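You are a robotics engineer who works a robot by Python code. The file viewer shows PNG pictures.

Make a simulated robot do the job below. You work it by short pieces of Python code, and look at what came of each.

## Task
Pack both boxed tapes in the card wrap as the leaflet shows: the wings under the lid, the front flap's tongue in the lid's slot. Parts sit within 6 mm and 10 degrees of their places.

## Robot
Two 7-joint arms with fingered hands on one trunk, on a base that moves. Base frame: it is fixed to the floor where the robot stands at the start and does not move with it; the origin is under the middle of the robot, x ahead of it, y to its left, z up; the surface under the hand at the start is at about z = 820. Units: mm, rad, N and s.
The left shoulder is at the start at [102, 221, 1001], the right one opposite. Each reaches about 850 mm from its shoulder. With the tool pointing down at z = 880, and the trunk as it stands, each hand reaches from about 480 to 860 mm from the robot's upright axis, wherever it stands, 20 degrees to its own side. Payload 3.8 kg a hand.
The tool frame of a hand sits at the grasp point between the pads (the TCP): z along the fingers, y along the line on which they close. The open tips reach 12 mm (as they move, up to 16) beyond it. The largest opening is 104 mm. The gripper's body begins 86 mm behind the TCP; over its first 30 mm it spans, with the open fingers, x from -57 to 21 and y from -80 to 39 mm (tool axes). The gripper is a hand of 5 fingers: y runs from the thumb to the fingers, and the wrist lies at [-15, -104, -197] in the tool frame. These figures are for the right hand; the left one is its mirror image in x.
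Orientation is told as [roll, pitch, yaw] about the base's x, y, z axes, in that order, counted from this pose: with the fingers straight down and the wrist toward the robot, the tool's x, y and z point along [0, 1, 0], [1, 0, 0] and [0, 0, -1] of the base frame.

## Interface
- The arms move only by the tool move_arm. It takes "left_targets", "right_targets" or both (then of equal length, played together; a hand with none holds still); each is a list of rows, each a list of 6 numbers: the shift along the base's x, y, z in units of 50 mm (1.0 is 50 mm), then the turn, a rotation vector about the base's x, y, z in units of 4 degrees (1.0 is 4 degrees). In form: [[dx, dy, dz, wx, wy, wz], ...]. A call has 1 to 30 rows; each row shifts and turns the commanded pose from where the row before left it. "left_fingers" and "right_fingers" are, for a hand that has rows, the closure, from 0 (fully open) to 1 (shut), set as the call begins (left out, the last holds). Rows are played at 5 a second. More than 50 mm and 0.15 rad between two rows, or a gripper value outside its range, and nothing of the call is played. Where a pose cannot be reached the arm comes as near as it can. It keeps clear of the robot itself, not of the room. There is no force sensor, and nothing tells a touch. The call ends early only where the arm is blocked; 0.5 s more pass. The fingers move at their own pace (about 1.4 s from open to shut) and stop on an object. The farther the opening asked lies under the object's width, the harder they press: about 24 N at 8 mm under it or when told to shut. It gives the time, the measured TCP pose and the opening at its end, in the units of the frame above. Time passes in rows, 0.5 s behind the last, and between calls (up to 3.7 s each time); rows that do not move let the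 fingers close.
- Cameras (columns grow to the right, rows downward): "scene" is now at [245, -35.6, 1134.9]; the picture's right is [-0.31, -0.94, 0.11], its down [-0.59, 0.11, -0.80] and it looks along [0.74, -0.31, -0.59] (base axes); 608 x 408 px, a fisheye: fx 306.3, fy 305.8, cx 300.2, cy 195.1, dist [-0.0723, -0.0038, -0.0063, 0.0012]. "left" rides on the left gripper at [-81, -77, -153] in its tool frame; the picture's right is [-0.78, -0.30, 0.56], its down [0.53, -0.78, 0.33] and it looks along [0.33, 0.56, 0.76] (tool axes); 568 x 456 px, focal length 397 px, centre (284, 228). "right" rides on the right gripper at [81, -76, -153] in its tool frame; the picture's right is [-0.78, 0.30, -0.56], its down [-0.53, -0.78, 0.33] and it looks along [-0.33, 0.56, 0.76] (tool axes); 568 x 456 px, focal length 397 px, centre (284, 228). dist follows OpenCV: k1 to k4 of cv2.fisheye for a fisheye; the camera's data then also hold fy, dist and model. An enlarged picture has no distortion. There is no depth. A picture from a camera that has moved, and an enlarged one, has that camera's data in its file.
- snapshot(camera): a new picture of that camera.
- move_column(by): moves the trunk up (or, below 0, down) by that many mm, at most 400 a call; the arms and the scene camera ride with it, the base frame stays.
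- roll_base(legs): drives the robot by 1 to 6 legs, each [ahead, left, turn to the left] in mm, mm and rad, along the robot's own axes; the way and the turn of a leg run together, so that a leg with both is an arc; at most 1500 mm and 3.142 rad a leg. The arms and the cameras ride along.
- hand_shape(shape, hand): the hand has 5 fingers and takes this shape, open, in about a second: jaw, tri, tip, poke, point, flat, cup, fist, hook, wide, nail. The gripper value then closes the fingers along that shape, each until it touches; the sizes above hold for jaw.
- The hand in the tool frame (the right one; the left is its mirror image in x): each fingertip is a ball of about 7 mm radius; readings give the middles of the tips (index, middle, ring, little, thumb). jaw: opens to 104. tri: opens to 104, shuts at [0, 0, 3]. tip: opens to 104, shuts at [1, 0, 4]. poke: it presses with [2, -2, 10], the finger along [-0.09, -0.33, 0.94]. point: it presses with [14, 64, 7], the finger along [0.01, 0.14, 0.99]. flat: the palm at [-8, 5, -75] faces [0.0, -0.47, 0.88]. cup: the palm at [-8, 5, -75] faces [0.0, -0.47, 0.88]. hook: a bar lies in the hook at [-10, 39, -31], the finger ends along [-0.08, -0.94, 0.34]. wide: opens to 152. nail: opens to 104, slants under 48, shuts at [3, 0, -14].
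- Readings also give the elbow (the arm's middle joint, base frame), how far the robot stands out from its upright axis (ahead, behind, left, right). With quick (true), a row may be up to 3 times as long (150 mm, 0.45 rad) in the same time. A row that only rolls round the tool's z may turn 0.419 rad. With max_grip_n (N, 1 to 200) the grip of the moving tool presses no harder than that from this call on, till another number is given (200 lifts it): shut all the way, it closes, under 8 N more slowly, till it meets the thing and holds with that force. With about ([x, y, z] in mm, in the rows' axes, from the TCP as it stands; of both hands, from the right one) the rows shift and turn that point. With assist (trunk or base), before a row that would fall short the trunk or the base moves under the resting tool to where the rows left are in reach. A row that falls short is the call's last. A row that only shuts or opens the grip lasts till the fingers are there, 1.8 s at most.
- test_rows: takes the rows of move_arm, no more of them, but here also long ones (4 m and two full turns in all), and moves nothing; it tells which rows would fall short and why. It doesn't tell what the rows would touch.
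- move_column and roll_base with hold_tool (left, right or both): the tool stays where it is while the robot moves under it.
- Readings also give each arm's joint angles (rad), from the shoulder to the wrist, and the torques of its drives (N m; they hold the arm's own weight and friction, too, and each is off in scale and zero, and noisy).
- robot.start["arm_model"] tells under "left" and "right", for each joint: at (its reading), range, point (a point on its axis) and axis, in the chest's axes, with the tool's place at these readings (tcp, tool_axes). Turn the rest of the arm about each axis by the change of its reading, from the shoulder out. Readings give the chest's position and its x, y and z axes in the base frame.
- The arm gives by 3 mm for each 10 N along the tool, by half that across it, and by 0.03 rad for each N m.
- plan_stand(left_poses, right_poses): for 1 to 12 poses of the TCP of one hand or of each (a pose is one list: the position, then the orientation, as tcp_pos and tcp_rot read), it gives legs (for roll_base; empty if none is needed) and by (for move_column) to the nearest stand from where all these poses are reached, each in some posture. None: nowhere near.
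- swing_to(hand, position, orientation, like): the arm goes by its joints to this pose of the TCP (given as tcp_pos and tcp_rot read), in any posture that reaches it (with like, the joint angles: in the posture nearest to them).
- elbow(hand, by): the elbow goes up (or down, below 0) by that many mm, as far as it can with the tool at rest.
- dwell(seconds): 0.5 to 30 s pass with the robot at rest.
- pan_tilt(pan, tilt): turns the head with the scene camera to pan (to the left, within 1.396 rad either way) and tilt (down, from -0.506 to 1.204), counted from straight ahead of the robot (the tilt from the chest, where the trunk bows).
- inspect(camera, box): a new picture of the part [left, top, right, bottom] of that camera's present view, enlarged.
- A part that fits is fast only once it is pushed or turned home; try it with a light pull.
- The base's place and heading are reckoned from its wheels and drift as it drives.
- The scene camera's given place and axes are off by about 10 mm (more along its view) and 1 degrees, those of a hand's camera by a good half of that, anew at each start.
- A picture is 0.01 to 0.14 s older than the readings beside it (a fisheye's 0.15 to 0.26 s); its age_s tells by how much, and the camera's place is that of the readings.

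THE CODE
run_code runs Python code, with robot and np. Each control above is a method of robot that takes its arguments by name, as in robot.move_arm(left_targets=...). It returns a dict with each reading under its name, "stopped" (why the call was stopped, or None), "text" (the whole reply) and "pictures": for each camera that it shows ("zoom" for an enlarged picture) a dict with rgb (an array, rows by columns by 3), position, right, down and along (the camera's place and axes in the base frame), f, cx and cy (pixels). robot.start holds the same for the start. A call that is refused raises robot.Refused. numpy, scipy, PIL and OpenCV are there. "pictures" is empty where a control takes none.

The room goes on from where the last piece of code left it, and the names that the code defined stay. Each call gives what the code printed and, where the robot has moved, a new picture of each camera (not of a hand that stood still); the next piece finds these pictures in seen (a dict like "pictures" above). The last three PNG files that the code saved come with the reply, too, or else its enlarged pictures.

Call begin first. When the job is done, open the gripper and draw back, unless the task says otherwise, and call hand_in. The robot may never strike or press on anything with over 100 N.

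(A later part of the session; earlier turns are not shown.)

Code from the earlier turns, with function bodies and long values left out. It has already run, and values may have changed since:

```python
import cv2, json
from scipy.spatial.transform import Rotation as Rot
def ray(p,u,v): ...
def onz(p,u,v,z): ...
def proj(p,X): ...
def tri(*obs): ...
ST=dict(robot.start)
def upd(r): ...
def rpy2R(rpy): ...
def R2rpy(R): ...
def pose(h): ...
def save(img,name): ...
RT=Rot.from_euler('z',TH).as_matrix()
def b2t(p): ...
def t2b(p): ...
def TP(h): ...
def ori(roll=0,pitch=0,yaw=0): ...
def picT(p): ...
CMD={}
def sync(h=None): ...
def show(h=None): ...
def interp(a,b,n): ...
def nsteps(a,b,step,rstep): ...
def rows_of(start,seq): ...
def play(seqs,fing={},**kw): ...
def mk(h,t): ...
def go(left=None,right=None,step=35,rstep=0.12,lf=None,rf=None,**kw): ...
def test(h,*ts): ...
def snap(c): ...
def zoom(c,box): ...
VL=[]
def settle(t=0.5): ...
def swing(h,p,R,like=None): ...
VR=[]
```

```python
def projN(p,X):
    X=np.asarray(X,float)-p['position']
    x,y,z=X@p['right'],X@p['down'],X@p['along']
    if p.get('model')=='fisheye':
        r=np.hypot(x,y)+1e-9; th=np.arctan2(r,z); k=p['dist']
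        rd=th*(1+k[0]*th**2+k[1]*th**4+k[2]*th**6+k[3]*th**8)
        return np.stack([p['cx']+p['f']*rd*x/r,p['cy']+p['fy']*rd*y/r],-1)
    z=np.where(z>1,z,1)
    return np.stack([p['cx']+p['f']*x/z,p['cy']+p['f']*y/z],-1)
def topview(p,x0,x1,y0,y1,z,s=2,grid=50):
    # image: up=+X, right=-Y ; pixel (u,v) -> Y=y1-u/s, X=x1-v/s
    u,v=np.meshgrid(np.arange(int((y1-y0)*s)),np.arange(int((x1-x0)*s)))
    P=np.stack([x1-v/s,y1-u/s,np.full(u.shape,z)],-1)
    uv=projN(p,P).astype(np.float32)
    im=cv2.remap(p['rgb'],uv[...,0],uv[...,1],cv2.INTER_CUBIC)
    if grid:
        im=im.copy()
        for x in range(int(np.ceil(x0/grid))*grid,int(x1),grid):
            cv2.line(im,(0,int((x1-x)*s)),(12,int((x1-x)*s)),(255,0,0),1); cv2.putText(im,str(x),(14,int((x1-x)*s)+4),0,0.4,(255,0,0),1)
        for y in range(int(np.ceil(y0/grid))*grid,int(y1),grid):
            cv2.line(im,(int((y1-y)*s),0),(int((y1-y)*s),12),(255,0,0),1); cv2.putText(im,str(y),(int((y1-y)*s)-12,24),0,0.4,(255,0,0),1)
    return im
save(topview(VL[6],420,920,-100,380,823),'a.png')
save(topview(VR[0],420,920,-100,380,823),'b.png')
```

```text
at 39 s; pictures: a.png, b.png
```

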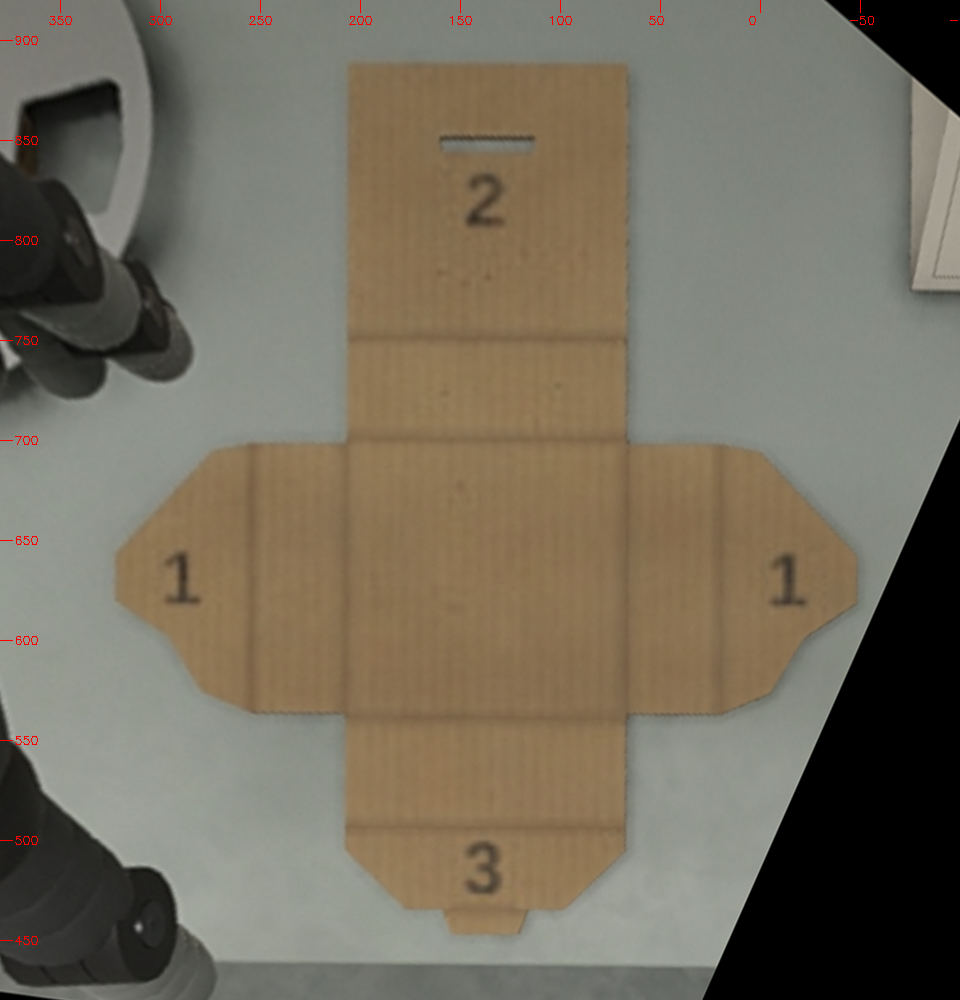

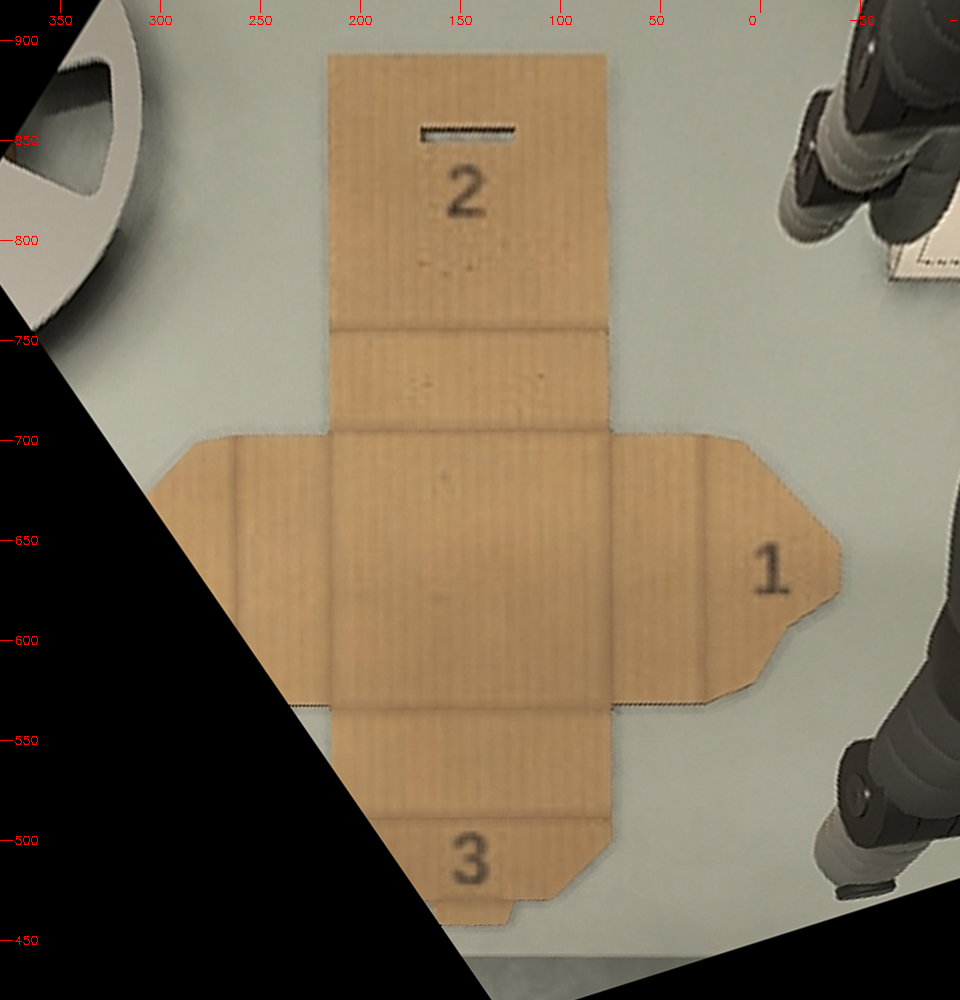

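```python
from scipy.optimize import least_squares
feat_px=[(348,64),(627,64),(348,442),(627,443),(346,713),(626,715),(346,850),(626,851),(406,909),(565,909),(450,933),(519,933),(116,577),(857,580),(212,452),(762,452),(203,692),(770,694),(487,143),(485,200),(182,578),(788,580),(483,868)]
FP=np.array([[920-v/2,380-u/2] for u,v in feat_px])
def fimg(p):
    im=topview(p,400,940,-120,400,823,s=2,grid=0).astype(np.float32)
    valid=(im.sum(2)>0)
    f=(im[...,0]-im[...,2])/(im.sum(2)+30)*10
    return f.astype(np.float32),valid,im
ref,rv,refim=fimg(VL[6])
views=VL[1:]+VR
obs=[]
for i,p in enumerate(views):
    f,valid,im=fimg(p)
    for j,(x,y) in enumerate(FP):
        u=int(round((400-y)*2));v=int(round((940-x)*2));h=26;m=36
        T=ref[v-h:v+h+1,u-h:u+h+1]
        if v-h-m<0 or v+h+m>=f.shape[0]: continue
        W=f[v-h-m:v+h+m+1,u-h-m:u+h+m+1]
        c=cv2.matchTemplate(W,T,cv2.TM_CCOEFF_NORMED); b,a=np.unravel_index(c.argmax(),c.shape)
        if c.max()<0.93 or min(a,b)==0 or max(a,b)==2*m: continue
        if not valid[v+b-m-h:v+b-m+h,u+a-m-h:u+a-m+h].all(): continue
        da=0.5*(c[b,a-1]-c[b,a+1])/(c[b,a-1]-2*c[b,a]+c[b,a+1]); db=0.5*(c[b-1,a]-c[b+1,a])/(c[b-1,a]-2*c[b,a]+c[b+1,a])
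        X=np.array([940-(v+b+db-m)/2,400-(u+a+da-m)/2,823])
        obs.append((i,j,projN(p,X)))
print(len(obs),np.bincount([o[0] for o in obs]))
def corr(p,c):
    q=dict(p); Rc=np.stack([p['right'],p['down'],p['along']],1)
    q['position']=p['position']+Rc@c[:3]
    R2=Rc@Rot.from_rotvec(c[3:6]/1000).as_matrix()
    q['right'],q['down'],q['along']=R2.T
    return q
def res(x):
    cl,cr,z=x[:6],x[6:12],x[12]; P=np.c_[x[13:].reshape(-1,2),np.full(len(FP),z)]
    vs=[corr(p,cl if p['cam']=='left' else cr) for p in views]
    r=[projN(vs[i],P[j])-uv for i,j,uv in obs]
    return np.r_[np.concatenate(r)/0.5,x[:3]/5,x[3:6]/10,x[6:9]/5,x[9:12]/10]
s=least_squares(res,np.r_[np.zeros(12),823,FP.ravel()],loss='soft_l1')
print(s.x[:13],np.std(s.fun[:-12])*0.5); print(np.sqrt(np.diag(np.linalg.inv(s.jac.T@s.jac)))[:15])
print(s.x[13:].reshape(-1,2))
rr=s.fun[:-12].reshape(-1,2)*.5
for i in range(len(views)): print(i,rr[[o[0]==i for o in obs]].mean(0).round(2),rr[[o[0]==i for o in obs]].std(0).round(2))
CAL={'left':s.x[:6].copy(),'right':s.x[6:12].copy()}; FPW=s.x[13:].reshape(-1,2).copy(); ZC=s.x[12]
```

```text
167 [18 13 16 15 15 22 13 11 16 11 17]
[  3.6   0.1 -16.3   4.9  -4.1  -4.1   7.3  10.  -12.4  -0.1  12.2   4.6 819.1] 0.5947192058929244
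[0.9 0.9 1.1 1.6 1.6 1.9 1.2 1.2 1.2 2.2 2.2 1.9 0.4 0.7 0.6]
[[901.9 204.4]
 [902.3  59.2]
 [704.1 203.9]
 [703.8  58.6]
 [562.6 204.4]
 [561.7  59.2]
 [491.8 204.3]
 [491.1  58.9]
 [461.  173. ]
 [461.1  90.7]
 [448.6 150.2]
 [448.8 114.6]
 [633.5 324.2]
 [632.9 -60.9]
 [698.9 274.2]
 [699.2 -11.6]
 [573.3 278.1]
 [572.7 -15.3]
 [859.5 132.7]
 [830.2 132.5]
 [632.7 290.2]
 [632.8 -25.4]
 [482.5 133. ]]
0 [0.2 0. ] [0.4 0.3]
1 [0.1 0.3] [0.2 0.4]
2 [0.2 0.4] [0.9 0.5]
3 [-0.4  0.6] [0.3 0.3]
4 [ 0.6 -0.7] [0.3 0.5]
5 [-0.4 -0.6] [0.2 0.5]
6 [0.7 0.7] [0.3 0.5]
7 [-0.3 -0.2] [0.3 0.2]
8 [-0.5 -0.2] [0.3 0.2]
9 [-0.3  0.6] [0.4 0.4]
10 [ 0.3 -0.4] [0.1 0.5]
at 39 s; pictures: none, as the robot has not moved
```

```python
def corr2(p,c):
    q=corr(p,c)
    if len(c)>6: q['f']=p['f']*(1+c[6]/1000)
    return q
nV=len(views)
def fit(fs,zs=None):
    def res(x):
        cl,cr,z=x[:7],x[7:14],x[14]; P=np.c_[x[15:15+2*len(FP)].reshape(-1,2),np.full(len(FP),z)]
        e=x[15+2*len(FP):].reshape(-1,6)
        vs=[corr(corr2(p,cl if p['cam']=='left' else cr),e[i]) for i,p in enumerate(views)]
        r=[projN(vs[i],P[j])-uv for i,j,uv in obs]
        return np.r_[np.concatenate(r)/0.3,x[:3]/6,x[3:6]/10,x[6]/fs,x[7:10]/6,x[10:13]/10,x[13]/fs,(e[:,:3]/0.5).ravel(),(e[:,3:]/1.5).ravel(),0 if zs is None else (z-zs)/0.3]
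    s=least_squares(res,np.r_[np.zeros(14),823,FP.ravel(),np.zeros(6*nV)],loss='soft_l1')
    print(fs,s.cost,s.x[:15],np.std(s.fun[:2*len(obs)])*0.3); print(np.sqrt(np.diag(np.linalg.inv(s.jac.T@s.jac)))[:17])
    print(s.x[15:15+2*len(FP)].reshape(-1,2)[:6].ravel())
    return s
s1=fit(0.01); s2=fit(20); s3=fit(0.01,823)
```

```text
0.01 77.39751772941169 [  3.2  -5.2  -4.7  -0.6   0.8  -5.1   0.    9.9   5.2   0.   -3.5   2.2   3.7  -0.  821.1] 0.31268453423819714
[1.4 1.4 3.  2.4 2.  2.7 0.  1.6 1.4 2.9 2.5 2.2 2.9 0.  1.4 1.5 1.3]
[896.4 202.7 896.9  61.6 705.  202.2 704.9  60.8 567.4 202.5 566.8  60.8]
20 76.19328551062014 [  3.   -4.9  -5.2  -0.4   1.2  -5.3   2.7   9.6   4.6   1.5  -4.5   2.2   3.1  -3.4 821.1] 0.3099520872430809
[1.4 1.5 3.2 2.4 2.1 2.7 2.7 1.6 1.5 3.2 2.6 2.2 2.8 3.4 1.4 1.7 1.4]
[895.9 203.  896.5  62.  704.8 202.4 704.8  61.1 567.4 202.7 566.8  61.1]
0.01 78.35439068188106 [  2.7  -6.2  -4.1  -1.    1.1  -5.    0.   10.5   4.3   0.5  -3.9   1.9   3.5  -0.  822.9] 0.31395268889557043
[1.3 1.2 2.9 2.3 2.  2.7 0.  1.5 1.3 2.8 2.5 2.1 2.8 0.  0.3 1.3 1.3]
[895.3 202.4 895.8  61.8 704.8 201.8 704.8  61.  567.9 202.2 567.3  61. ]
at 39 s; pictures: none, as the robot has not moved
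```

```python
CAL={'left':s3.x[:6].copy(),'right':s3.x[7:13].copy(),'scene':np.zeros(6)}; FPW=s3.x[15:15+2*len(FP)].reshape(-1,2).copy()
_snap=snap;_zoom=zoom
def snap(c): return corr(_snap(c),CAL[c])
def zoom(c,box):
    base=_snap(c); z=_zoom(c,box); b2=corr(base,CAL[c])
    D=np.stack([b2['right'],b2['down'],b2['along']],1)@np.linalg.inv(np.stack([base['right'],base['down'],base['along']],1))
    z['position']=z['position']+b2['position']-base['position']
    for k in('right','down','along'): z[k]=D@z[k]
    return z
print(FPW)
VB=[]
for t in [([480,-200,1130],ori(0,0,0)),([450,-400,1060],ori(0,0,-10)),([500,-540,1040],ori(0,10,-20))]:
    tx=test('right',t)
    if 'every row' not in tx: print(tx); continue
    go(right=t); settle(); show('right'); VB.append(snap('right'))
save(np.hstack([v['rgb'] for v in VB[1:]]),'a.png')
```

```text
[[895.3 202.4]
 [895.8  61.8]
 [704.8 201.8]
 [704.8  61. ]
 [567.9 202.2]
 [567.3  61. ]
 [499.2 202. ]
 [498.8  60.7]
 [469.3 171.5]
 [469.4  91.5]
 [457.3 149.3]
 [457.4 114.6]
 [636.2 318.4]
 [636.1 -55. ]
 [699.7 270.1]
 [700.4  -7.1]
 [578.  273.9]
 [578.1 -11.2]
 [855.2 132.6]
 [827.1 133. ]
 [635.7 285. ]
 [636.1 -20.4]
 [490.4 132.5]]
right T [ 480.4 -203.4 1130.3] rpy [ 0.4 -0.1  0.1] err [ 0.4 -3.4  0.3] rerr [ 0.4 -0.1  0.1] w 104.0 elb [ 218.1 -465.5 1180.4] q [2.04, 1.075, -1.267, 2.044, 1.429, -1.639, 0.944]
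right T [ 448.8 -398.5 1058.9] rpy [ -0.1  -0.1 -10. ] err [-1.2  1.5 -1.1] rerr [-0.1 -0.1  0. ] w 104.0 elb [  62.4 -516.1 1132.6] q [1.848, 1.66, -1.257, 2.119, 1.403, -1.414, 0.63]
right T [ 497.7 -538.4 1039.1] rpy [  0.2  10.2 -19.7] err [-2.3  1.6 -0.9] rerr [0.2 0.1 0.3] w 104.0 elb [ 122.9 -509.1 1135.5] q [1.77, 1.457, -1.236, 1.487, 1.382, -1.496, 0.347]
at 46 s; pictures: scene, right, a.png
```

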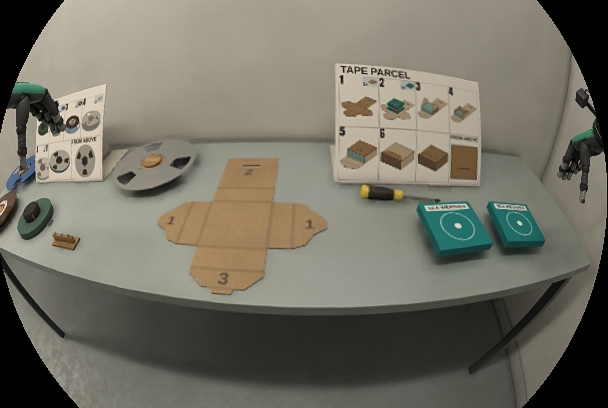

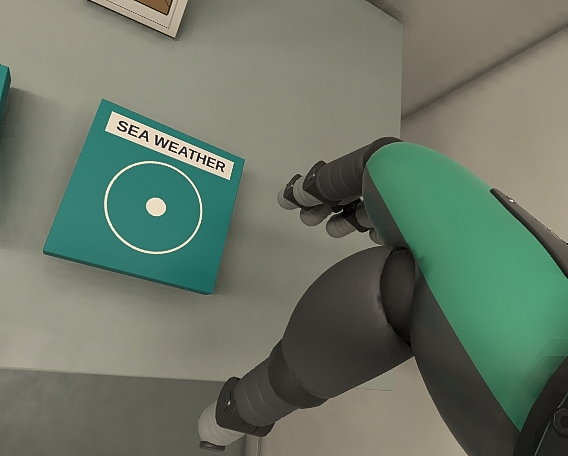

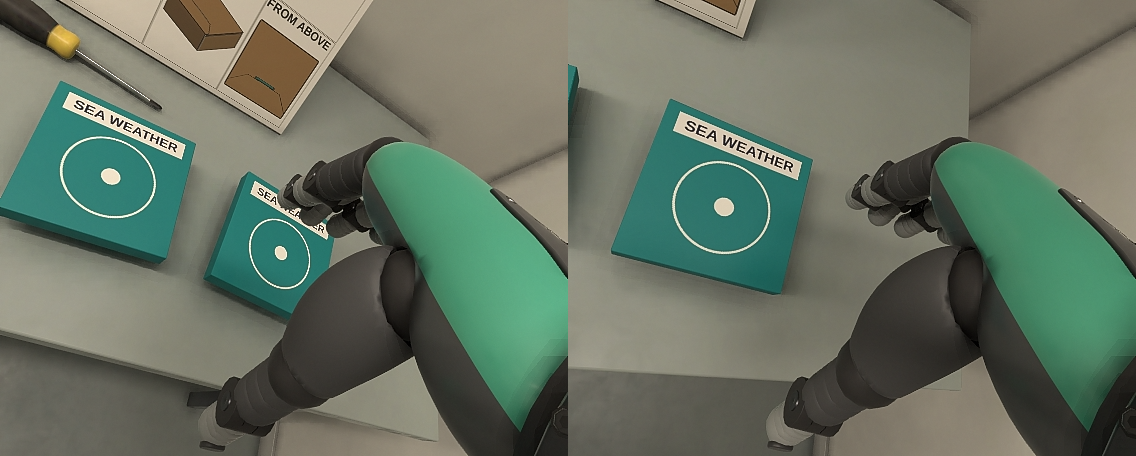

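```python
def blob(p,u,v,r=14):
    im=p['rgb'].astype(float)[v-r:v+r+1,u-r:u+r+1,0]; w=np.clip((im-np.percentile(im,20))/(im.max()-np.percentile(im,20)),0,1); w[w<0.3]=0
    yy,xx=np.mgrid[-r:r+1,-r:r+1]; return u+(w*xx).sum()/w.sum(),v+(w*yy).sum()/w.sum()
c2=tri((VB[1],*blob(VB[1],280,253)),(VB[2],*blob(VB[2],156,207))); print(c2)
uv=projN(VB[0],[566,-310,870]); print(uv)
save(VB[0]['rgb'],'c.png')
zt=c2[0][2]
save(np.hstack([topview(VB[1],470,680,-400,-210,zt,s=3,grid=20),topview(VB[2],470,680,-590,-400,zt,s=3,grid=20)]),'a.png')
go(right=([540,-440,1030],ori(0,-15,0))); settle()
p=snap('right'); print(projN(p,[760,-390,880]))
```

```text
(array([ 578. , -511. ,  867.2]), [0.1, 0.1])
[247.  320.5]
[181.9 166.5]
at 48 s; pictures: scene, right, c.png, a.png
```

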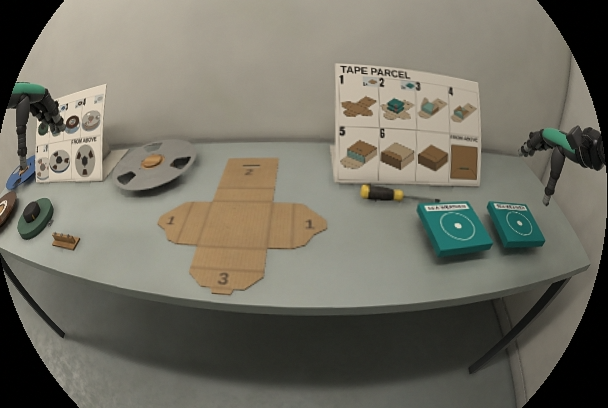

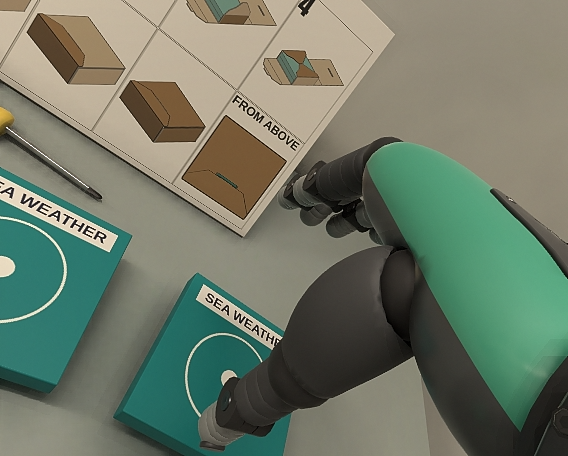

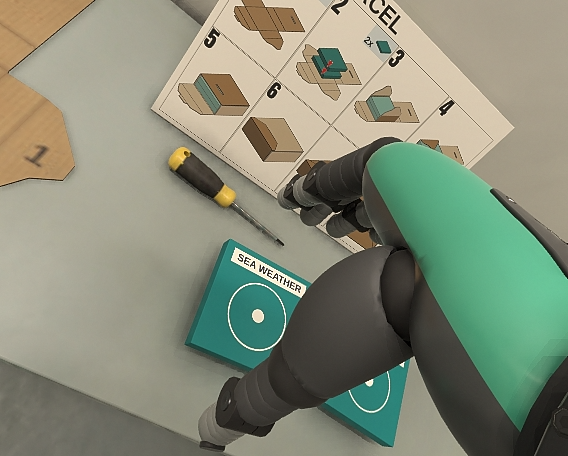

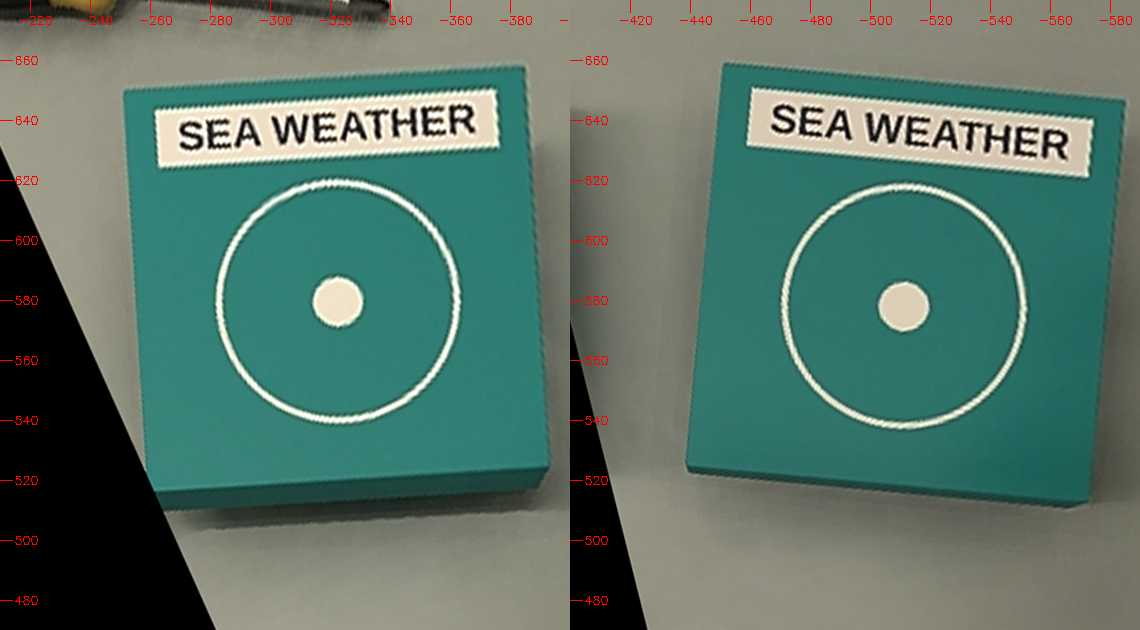

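```python
z1=zoom('right',[175,110,295,225]); z2=zoom('right',[110,70,215,150]); z3=zoom('scene',[425,215,505,275])
```

```text
at 48 s; pictures: 094_zoom.png, 096_zoom.png, 098_zoom.png
```

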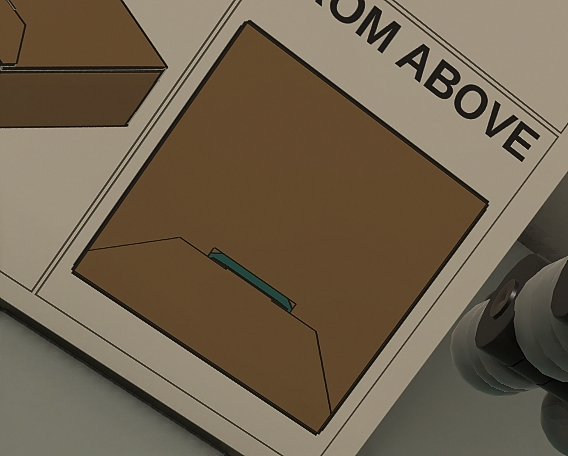

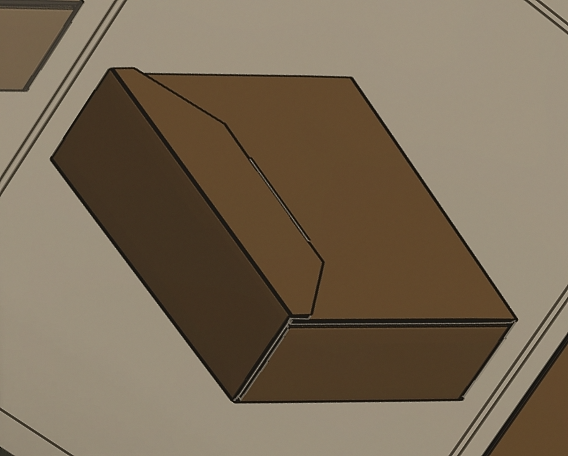

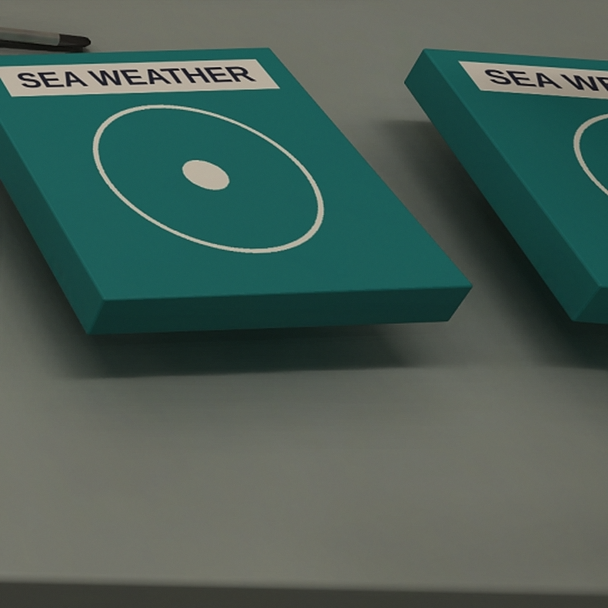

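```python
for a,b in [((472,287),(448,321)),((103,300),(88,335)),((426,49),(403,82))]:
    P=onz(z3,*a,867.2); 
    zz=min(np.arange(830,867,0.1),key=lambda z:np.linalg.norm(onz(z3,*b,z)[:2]-P[:2])); print(P,867.2-zz)
go(right=([540,-330,1030],ori(0,0,0)))
r=upd(robot.hand_shape(shape='wide',hand='right')); print(ST['right_gripper_width'],ST['right_fingertips'])
def grip(h,c,n=1,**kw): 
    return play({h:[CMD[h]]*n},{h:c},**kw)
for c in(0.05,0.1,0.15,0.2,0.3,0):
    grip('right',c); print(c,ST['right_gripper_width'],ST['right_fingertips'])
show('right')
```

```text
[ 520.9 -395.7  867.2] 18.69999999999584
[ 514.8 -260.2  867.2] 18.999999999995907
[ 655.6 -457.4  867.2] 19.699999999996066
149.8 [[5.8, 82.2, -12.8], [-11.8, 80.3, -11.1], [-28.3, 78.9, -12.8], [-45.5, 72.8, -32.8], [1.0, -82.8, -13.9]]
0.05 144.4 [[5.8, 79.2, -9.3], [-11.5, 79.6, -9.4], [-28.3, 80.3, -13.3], [-45.3, 74.7, -34.9], [-0.1, -78.3, -10.2]]
0.1 136.5 [[5.8, 73.6, -6.8], [-10.7, 75.8, -7.3], [-25.8, 75.7, -10.3], [-43.8, 71.5, -32.6], [0.1, -72.9, -6.6]]
0.15 130.9 [[5.7, 71.3, -5.0], [-11.1, 71.6, -3.6], [-26.9, 72.2, -7.7], [-43.2, 68.4, -27.0], [0.1, -69.5, -4.9]]
0.2 123.2 [[5.3, 66.2, -2.3], [-11.1, 67.8, -1.5], [-26.4, 68.0, -5.0], [-43.9, 65.8, -25.5], [0.3, -66.9, -3.4]]
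0.3 96.1 [[5.8, 55.5, 3.6], [-11.6, 58.8, 3.1], [-27.5, 61.0, -1.5], [-42.6, 56.8, -19.3], [0.2, -48.5, 3.4]]
0 152.0 [[6.3, 81.5, -13.0], [-10.9, 82.8, -12.9], [-27.6, 82.5, -16.7], [-46.0, 78.4, -38.0], [-0.3, -83.6, -15.4]]
right T [ 538.7 -331.8 1028.3] rpy [0. 0. 0.] err [-1.3 -1.8 -1.7] rerr [-0. -0.  0.] w 152.0 elb [ 158.4 -498.8 1132.5] q [1.747, 1.332, -1.279, 1.92, 1.318, -1.314, 0.6]
at 57 s; pictures: scene, right
```

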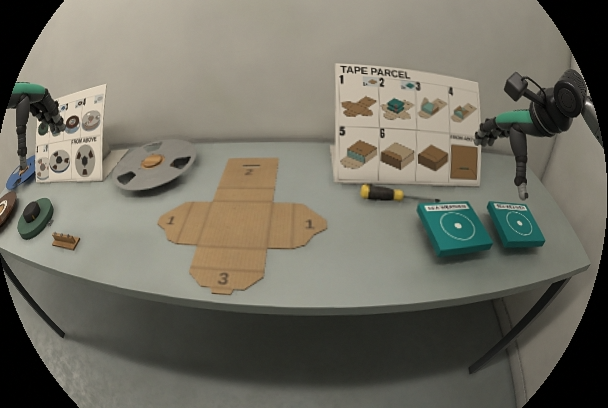

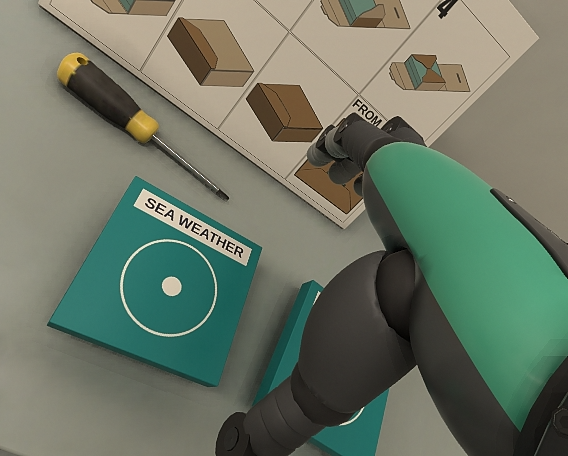

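```python
def fine(h,t=None,tol=0.7,n=3):
    # closed-loop: shift the commanded pose until the measured one is at t
    t=mk(h,t) if t is not None else CMD[h]
    for i in range(n):
        e=t[0]-TP(h)[0]
        if np.linalg.norm(e)<tol: break
        play({h:[(CMD[h][0]+e,t[1])]})
    return TP(h)[0]
B1=np.array([587.3,-322.3]); Y1=3.55; B2=np.array([586,-511.9]); Y2=-5.25
def grasp_pose(c,yaw,z,off=5):
    R=ori(0,0,yaw); p=np.r_[c,z]+R[:,0]*off   # box centre at tool x=-off
    return p,R
go(right=grasp_pose(B1,Y1,900)); settle(); show('right')
z=zoom('scene',[400,120,560,270]); 
```

```text
right T [ 584.7 -317.5  898.8] rpy [-0.1  0.1  3.7] err [-2.3 -0.2 -1.2] rerr [-0.1  0.1  0.2] w 151.9 elb [ 185.  -485.4 1099.9] q [1.51, 1.22, -1.375, 1.78, 1.15, -1.007, 0.588]
at 59 s; pictures: scene, right, 111_zoom.png
```

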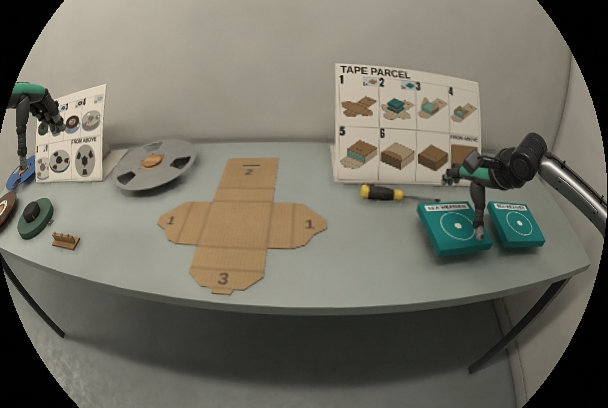

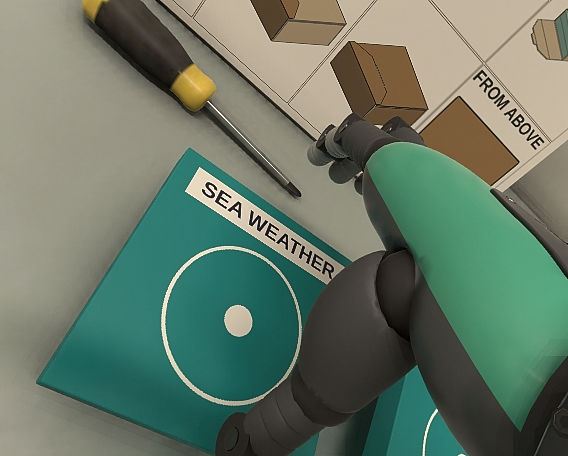

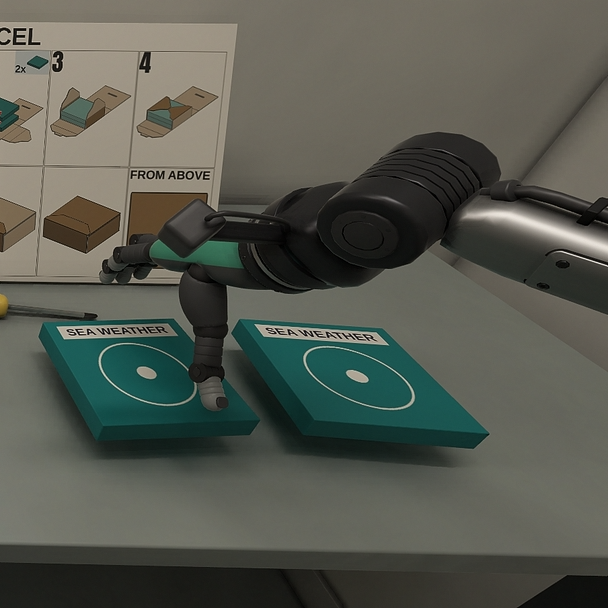

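```python
p=snap('right'); print(onz(p,*blob(p,238,320,22),867.2),onz(p,189,148,867.2),onz(p,37,382,867.2))
g=grasp_pose(B1,Y1,875); go(right=g,step=12); print(fine('right',g))
g=grasp_pose(B1,Y1,851); go(right=g[0]+CMD['right'][0]-grasp_pose(B1,Y1,875)[0],step=8); print(fine('right',g))
grip('right',0.12,2); print(ST['right_gripper_width'],ST['right_fingertips'])
grip('right',0.3,2,max_grip_n=20); print(ST['right_gripper_width'],ST['right_fingertips']); show('right')
```

```text
[ 580.4 -322.7  867.2] [ 650.5 -251.4  867.2] [ 516.5 -259.1  867.2]
[ 587.  -317.2  875. ]
[ 586.8 -317.7  851.4]
144.6 [[5.9, 75.2, -9.3], [-10.7, 75.2, -7.4], [-26.9, 73.5, -7.7], [-42.7, 69.1, -27.9], [1.0, -82.3, -13.9]]
144.1 [[6.0, 75.2, -8.6], [-10.7, 75.2, -7.4], [-26.9, 73.5, -7.7], [-42.7, 69.1, -27.9], [0.6, -83.4, -13.7]]
right T [ 587.1 -318.2  851.8] rpy [0.1 0.2 3.6] err [-0.   0.9  1.1] rerr [0.  0.2 0.1] w 144.1 elb [ 190.5 -483.9 1091.2] q [1.473, 1.201, -1.459, 1.744, 1.091, -0.901, 0.627]
at 65 s; pictures: scene, right
```

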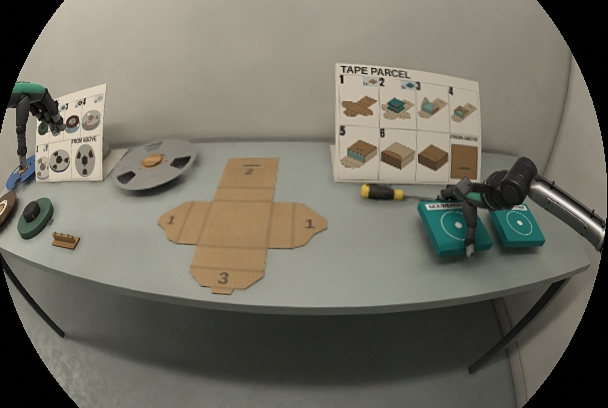

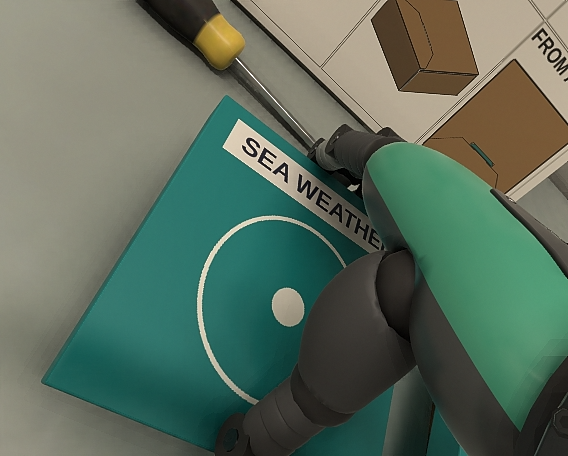

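```python
z=zoom('scene',[440,215,500,275]); z=zoom('right',[180,340,330,456]); p=snap('right'); print(onz(p,225,95,867.2),onz(p,42,380,867.2))
```

```text
[ 653.2 -250.1  867.2] [ 515.2 -258.2  867.2]
at 65 s; pictures: 123_zoom.png, 125_zoom.png
```

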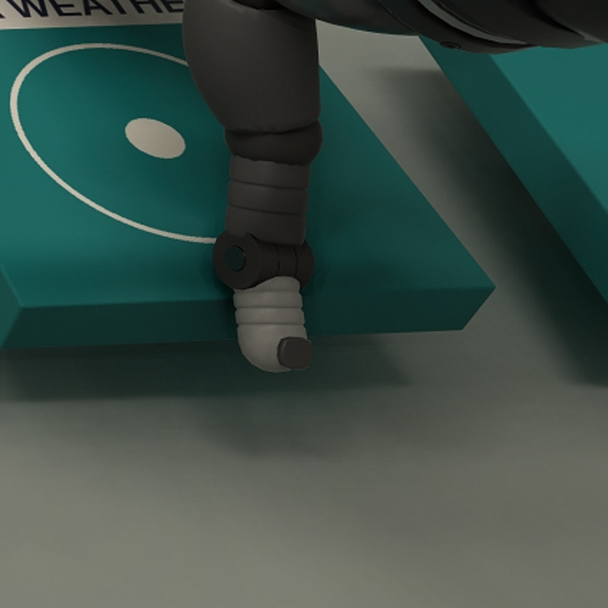

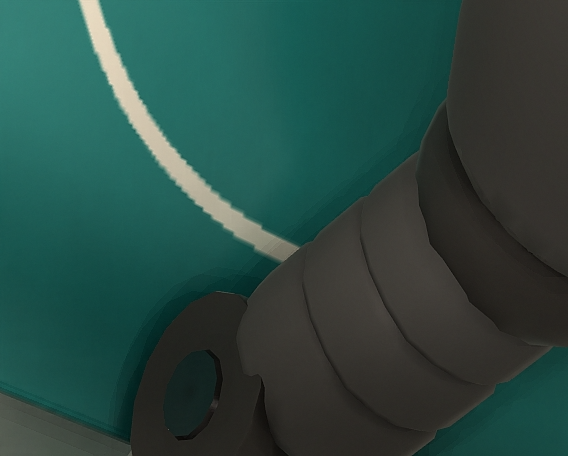

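```python
grip('right',0); go(right=CMD['right'][0]+[0,0,60],step=15)
go(right=([540,-200,1050],ori(0,0,30)))
print(test('right',([520,0,1120],ori(0,0,85))))
```

```text
every row is in reach
right fingertips at the last pose, as now bent (base frame): [[651.0, 121.0, 1134.0], [667.0, 115.0, 1132.0], [682.0, 110.0, 1136.0], [695.0, 95.0, 1155.0], [589.0, -33.0, 1134.0]]
at 69 s; pictures: scene, right
```

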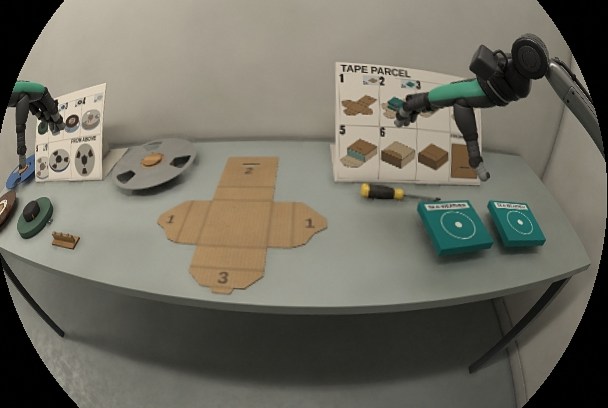

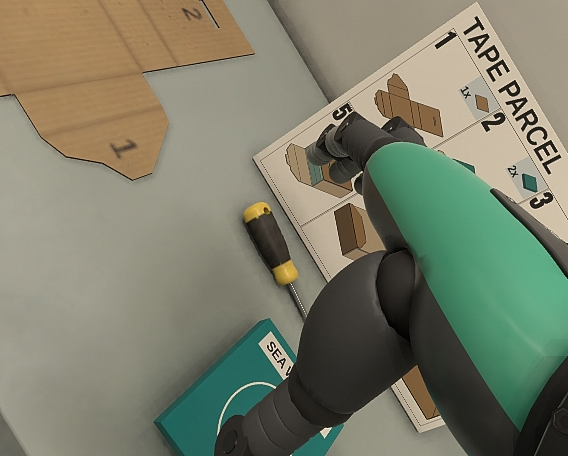

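```python
print(snap('scene')['position'])
print(test('right',([500,0,1200],ori(0,0,88))))
go(right=([500,0,1200],ori(0,0,88))); upd(robot.pan_tilt(pan=0,tilt=-0.1)); show('right')
def sideview(h,s=4,x=0,yr=(-110,110),zr=(-130,25),cam='scene'):
    P,R=TP(h); p=snap(cam)
    cs=[projN(p,P+R@np.array([x,y,z])) for y in yr for z in zr]; cs=np.array(cs)
    H,W=p['rgb'].shape[:2]
    z=zoom(cam,[max(0,cs[:,0].min()),max(0,cs[:,1].min()),min(W,cs[:,0].max()),min(H,cs[:,1].max())])
    u,v=np.meshgrid(np.arange((yr[1]-yr[0])*s),np.arange((zr[1]-zr[0])*s))
    X=P+np.stack([np.full(u.shape,x),yr[0]+u/s,zr[0]+v/s],-1)@R.T
    uv=projN(z,X).astype(np.float32); im=cv2.remap(z['rgb'],uv[...,0],uv[...,1],cv2.INTER_CUBIC)
    im=(255*(im/255.)**0.6).astype(np.uint8).copy()
    for y in range(int(np.ceil(yr[0]/20))*20,yr[1],20): cv2.line(im,((y-yr[0])*s,0),((y-yr[0])*s,8),(255,0,0),1); cv2.putText(im,str(y),((y-yr[0])*s-10,20),0,0.4,(255,0,0),1)
    for zz in range(int(np.ceil(zr[0]/20))*20,zr[1],20): cv2.line(im,(0,(zz-zr[0])*s),(8,(zz-zr[0])*s),(255,0,0),1); cv2.putText(im,str(zz),(10,(zz-zr[0])*s+4),0,0.4,(255,0,0),1)
    for t in ST[h+'_fingertips']:
        cv2.circle(im,(int((t[1]-yr[0])*s),int((t[2]-zr[0])*s)),7*s,(0,0,255),1)
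    return im
grip('right',0.12,2); settle(); print(ST['right_gripper_width'],ST['right_fingertips'])
save(sideview('right'),'a.png')
```

```text
[ 181.3   -1.  1258.1]
every row is in reach
right fingertips at the last pose, as now bent (base frame): [[628.0, 129.0, 1214.0], [644.0, 124.0, 1212.0], [659.0, 119.0, 1216.0], [673.0, 105.0, 1235.0], [574.0, -28.0, 1214.0]]
right T [ 499.9   -2.1 1200.6] rpy [ 0.2  0.2 88.1] err [-0.1 -2.1  0.6] rerr [-0.2  0.2  0.1] w 152.0 elb [ 331.2 -303.4 1204.8] q [1.997, 0.377, -1.089, 1.239, 1.979, -1.63, -0.471]
132.9 [[5.8, 73.6, -6.7], [-11.2, 74.5, -4.7], [-26.9, 73.8, -9.2], [-43.0, 70.6, -28.7], [-0.5, -73.7, -7.0]]
at 75 s; pictures: scene, right, a.png
```

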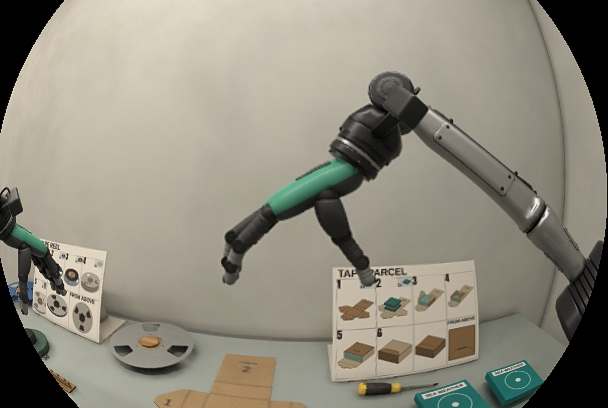

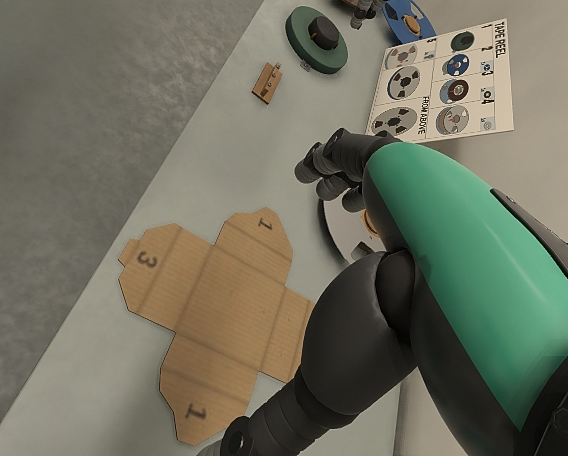

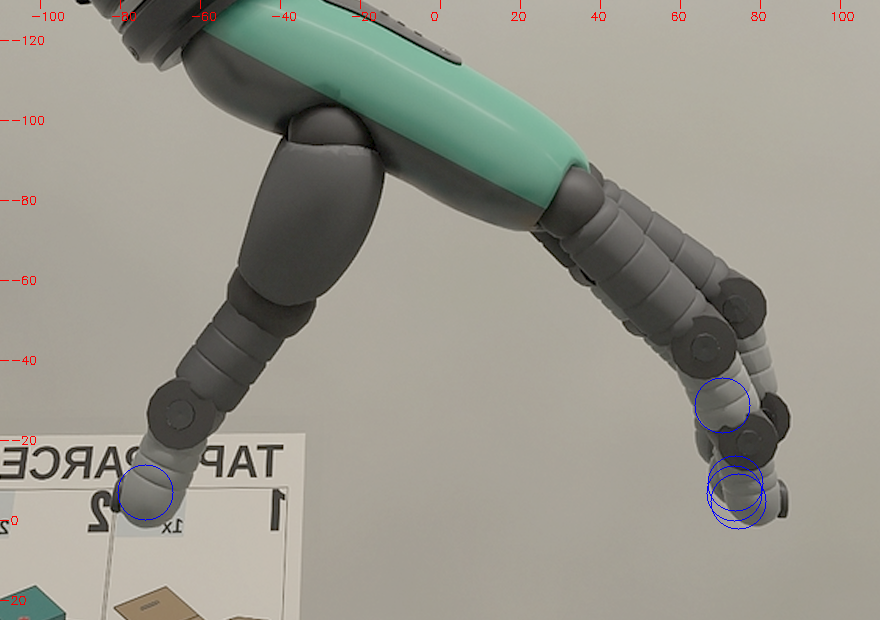

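```python
upd(robot.hand_shape(shape='nail',hand='right')); ims=[]
for c in(0,0.5,0.65,0.8,1.0):
    grip('right',c,2); settle(); print(c,ST['right_gripper_width'],ST['right_fingertips'])
    ims.append(sideview('right',s=4,yr=(-75,75),zr=(-90,25)))
save(np.vstack([np.hstack(ims[:2]),np.hstack(ims[2:4])]),'a.png'); save(ims[4],'b.png')
```

```text
0 92.2 [[0.2, 58.5, 2.4], [-9.6, -4.8, -48.1], [-25.2, -7.6, -55.4], [-36.7, -8.4, -60.7], [0.1, -58.8, 1.4]]
0.5 51.4 [[-0.1, 33.8, -10.7], [-9.6, -3.8, -46.9], [-24.7, -6.6, -56.0], [-35.6, -7.8, -62.4], [-0.2, -33.7, -11.9]]
0.65 35.8 [[1.5, 25.3, -13.8], [-9.6, -3.8, -46.9], [-25.1, -6.8, -54.4], [-35.6, -7.8, -62.4], [2.6, -26.6, -14.7]]
0.8 21.5 [[2.8, 17.9, -13.8], [-9.6, -3.8, -46.9], [-25.1, -6.8, -54.4], [-35.6, -7.8, -62.4], [1.7, -19.2, -15.1]]
1.0 0.1 [[5.2, 4.6, -14.4], [-8.6, -4.1, -51.7], [-25.3, -7.2, -60.9], [-35.7, -7.3, -66.1], [1.7, -7.4, -15.0]]
at 85 s; pictures: scene, right, a.png, b.png
```

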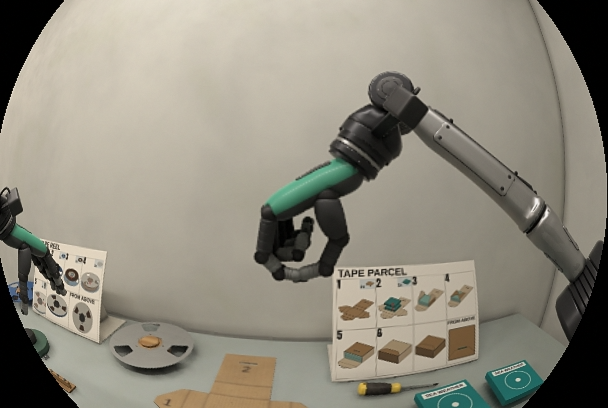

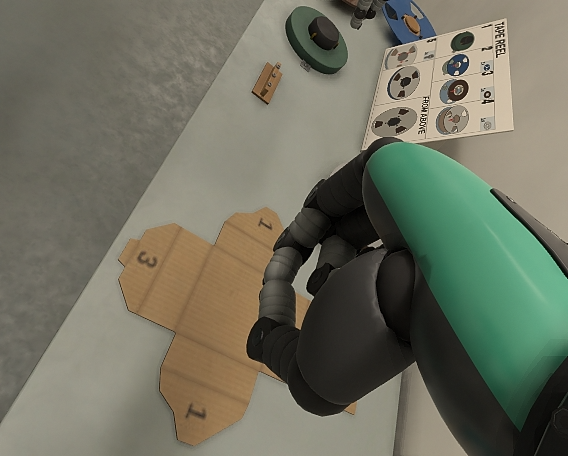

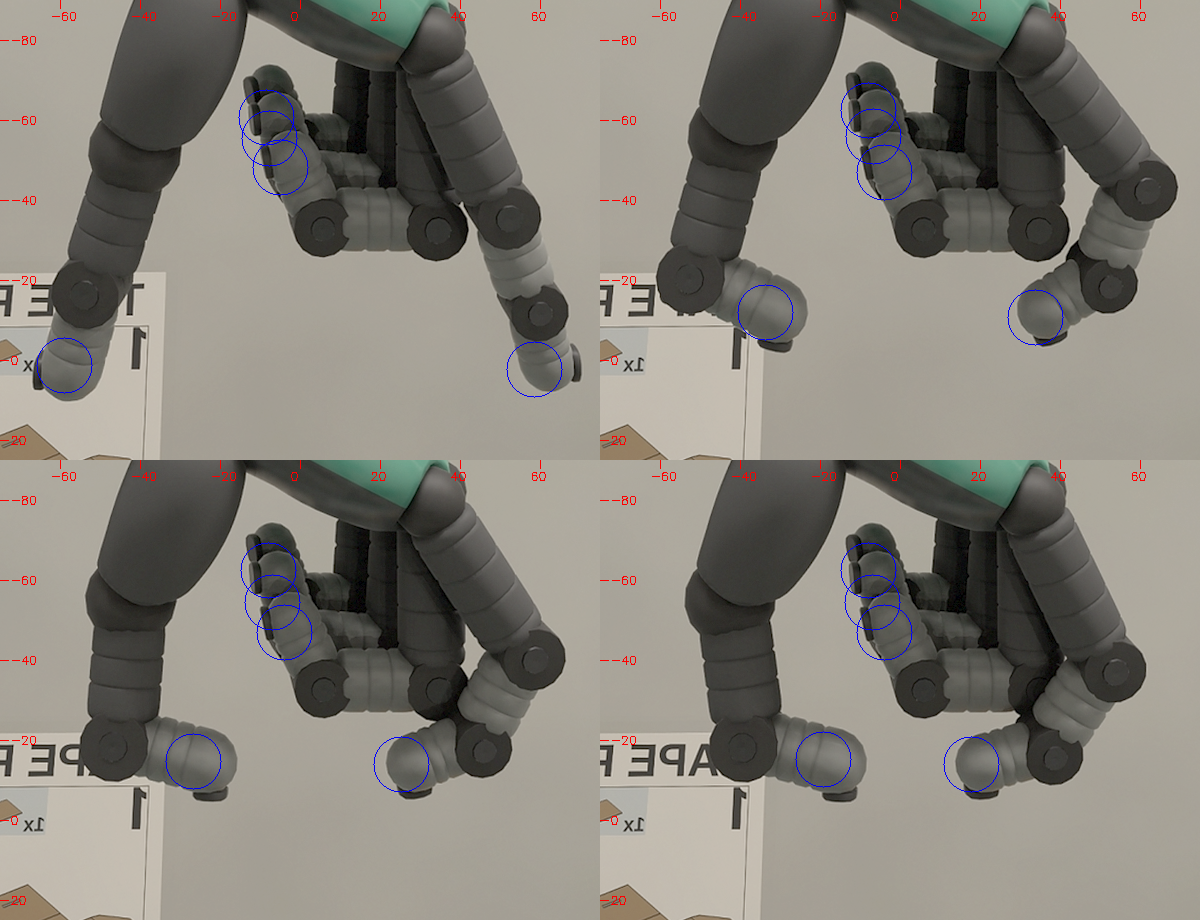

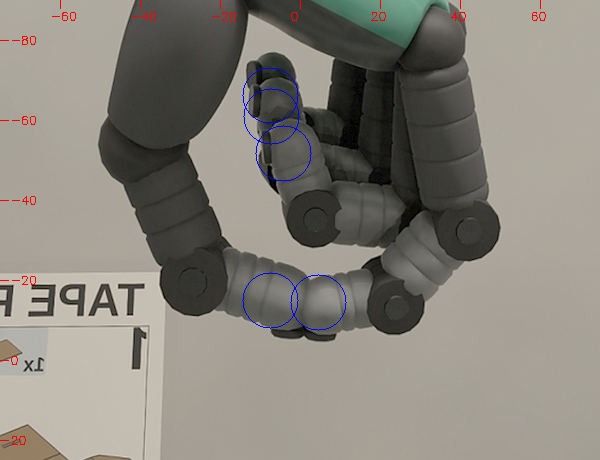

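```python
grip('right',0.65); upd(robot.pan_tilt(pan=0,tilt=0.55))
go(right=([540,-100,1000],ori(0,0,20))); go(right=([540,-100,840],ori(0,0,0)),step=25)
def probe(h,d,n,lim=2.5,verbose=True):
    d=np.array(d,float); u=d/np.linalg.norm(d); e0=None; out=[]
    for i in range(n):
        play({h:[(CMD[h][0]+d,CMD[h][1])]})
        p,R=TP(h); e=(CMD[h][0]-p)@u
        ft=np.array(ST[h+'_fingertips'])
        if e0 is None: e0=e
        if verbose: print(CMD[h][0],p,round(e,1),ft[0],ft[4],np.array(ST[h+'_joint torques']))
        if e-e0>lim: break
go(right=[540,-100,828],step=4)
probe('right',[0,0,-1],18)
```

```text
[ 540. -100.  827.] [ 539.2 -102.4  825.9] -1.1 [  2.8  25.6 -14.2] [  1.9 -26.3 -15.4] [12.4 -0.5  6.7  1.6 -0.6  0.2  0. ]
[ 540. -100.  826.] [ 539.4 -101.3  825. ] -1.0 [  2.8  25.6 -14.2] [  1.9 -26.3 -15.4] [12.5 -0.4  6.8  1.5 -0.6  0.2  0. ]
[ 540. -100.  825.] [ 539.6 -101.1  824.8] -0.2 [  2.8  25.6 -14.2] [  1.9 -26.3 -15.4] [12.3 -0.6  6.8  1.5 -0.7  0.2 -0.1]
[ 540. -100.  824.] [ 539.4 -101.9  822.7] -1.3 [  2.8  25.6 -14.2] [  1.9 -26.3 -15.4] [12.6 -0.3  7.   1.6 -0.6  0.2  0. ]
[ 540. -100.  823.] [ 539.6 -101.9  822.4] -0.6 [  2.8  25.6 -14.2] [  1.9 -26.3 -15.4] [12.4 -0.5  6.6  1.5 -0.7  0.2  0. ]
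[ 540. -100.  822.] [ 540.  -102.5  821.7] -0.3 [  2.8  25.6 -14.2] [  1.9 -26.3 -15.4] [12.5 -0.4  6.8  1.6 -0.6  0.2  0. ]
[ 540. -100.  821.] [ 539.3 -101.   820.7] -0.3 [  2.8  25.6 -14.2] [  1.9 -26.3 -15.4] [12.4  0.5  6.9  2.1 -0.6  0.1  0. ]
[ 540. -100.  820.] [ 539.5 -101.8  819.5] -0.5 [  2.8  25.6 -14.2] [  1.9 -26.3 -15.4] [12.4  0.2  7.1  1.9 -0.5  0.2 -0. ]
[ 540. -100.  819.] [ 538.5 -101.6  819.4] 0.4 [  2.8  25.6 -14.2] [  1.9 -26.3 -15.4] [12.6  0.5  6.8  2.2 -0.7  0.1  0. ]
[ 540. -100.  818.] [ 539.7 -101.3  817.6] -0.4 [  2.8  25.6 -14.2] [  1.9 -26.3 -15.4] [12.4 -0.4  6.8  1.7 -0.7  0.2  0. ]
[ 540. -100.  817.] [ 537.4 -100.4  817.5] 0.5 [  2.8  25.6 -14.2] [  1.9 -26.3 -15.4] [12.5  0.4  6.7  2.1 -0.6  0.1 -0. ]
[ 540. -100.  816.] [ 537.8 -101.1  815.7] -0.3 [  2.8  25.6 -14.2] [  1.9 -26.3 -15.4] [12.7 -0.5  6.8  1.8 -0.7  0.1 -0. ]
[ 540. -100.  815.] [ 539.2 -102.4  814.8] -0.2 [  2.8  25.6 -14.2] [  1.9 -26.3 -15.4] [12.2  0.2  6.8  1.6 -0.6  0.2 -0.1]
[ 540. -100.  814.] [ 539.9 -101.6  812.9] -1.1 [  2.8  25.6 -14.2] [  1.9 -26.3 -15.4] [12.5  0.5  6.7  2.1 -0.6  0.2  0. ]
[ 540. -100.  813.] [ 539.7 -102.3  812.9] -0.1 [  2.8  25.6 -14.2] [  1.9 -26.3 -15.4] [11.7 -0.3  6.   2.1 -0.4  0.2  0. ]
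[ 540. -100.  812.] [ 539.8 -102.2  813.3] 1.3 [  2.8  25.6 -14.2] [  1.9 -26.3 -15.4] [11.6  0.2  6.   2.3 -0.3  0.2 -0. ]
[ 540. -100.  811.] [ 540.1 -102.3  813. ] 2.0 [  2.8  25.6 -14.2] [  1.9 -26.3 -15.4] [10.6 -0.7  5.5  1.7 -0.3  0.3 -0. ]
at 102 s; pictures: scene, right
```

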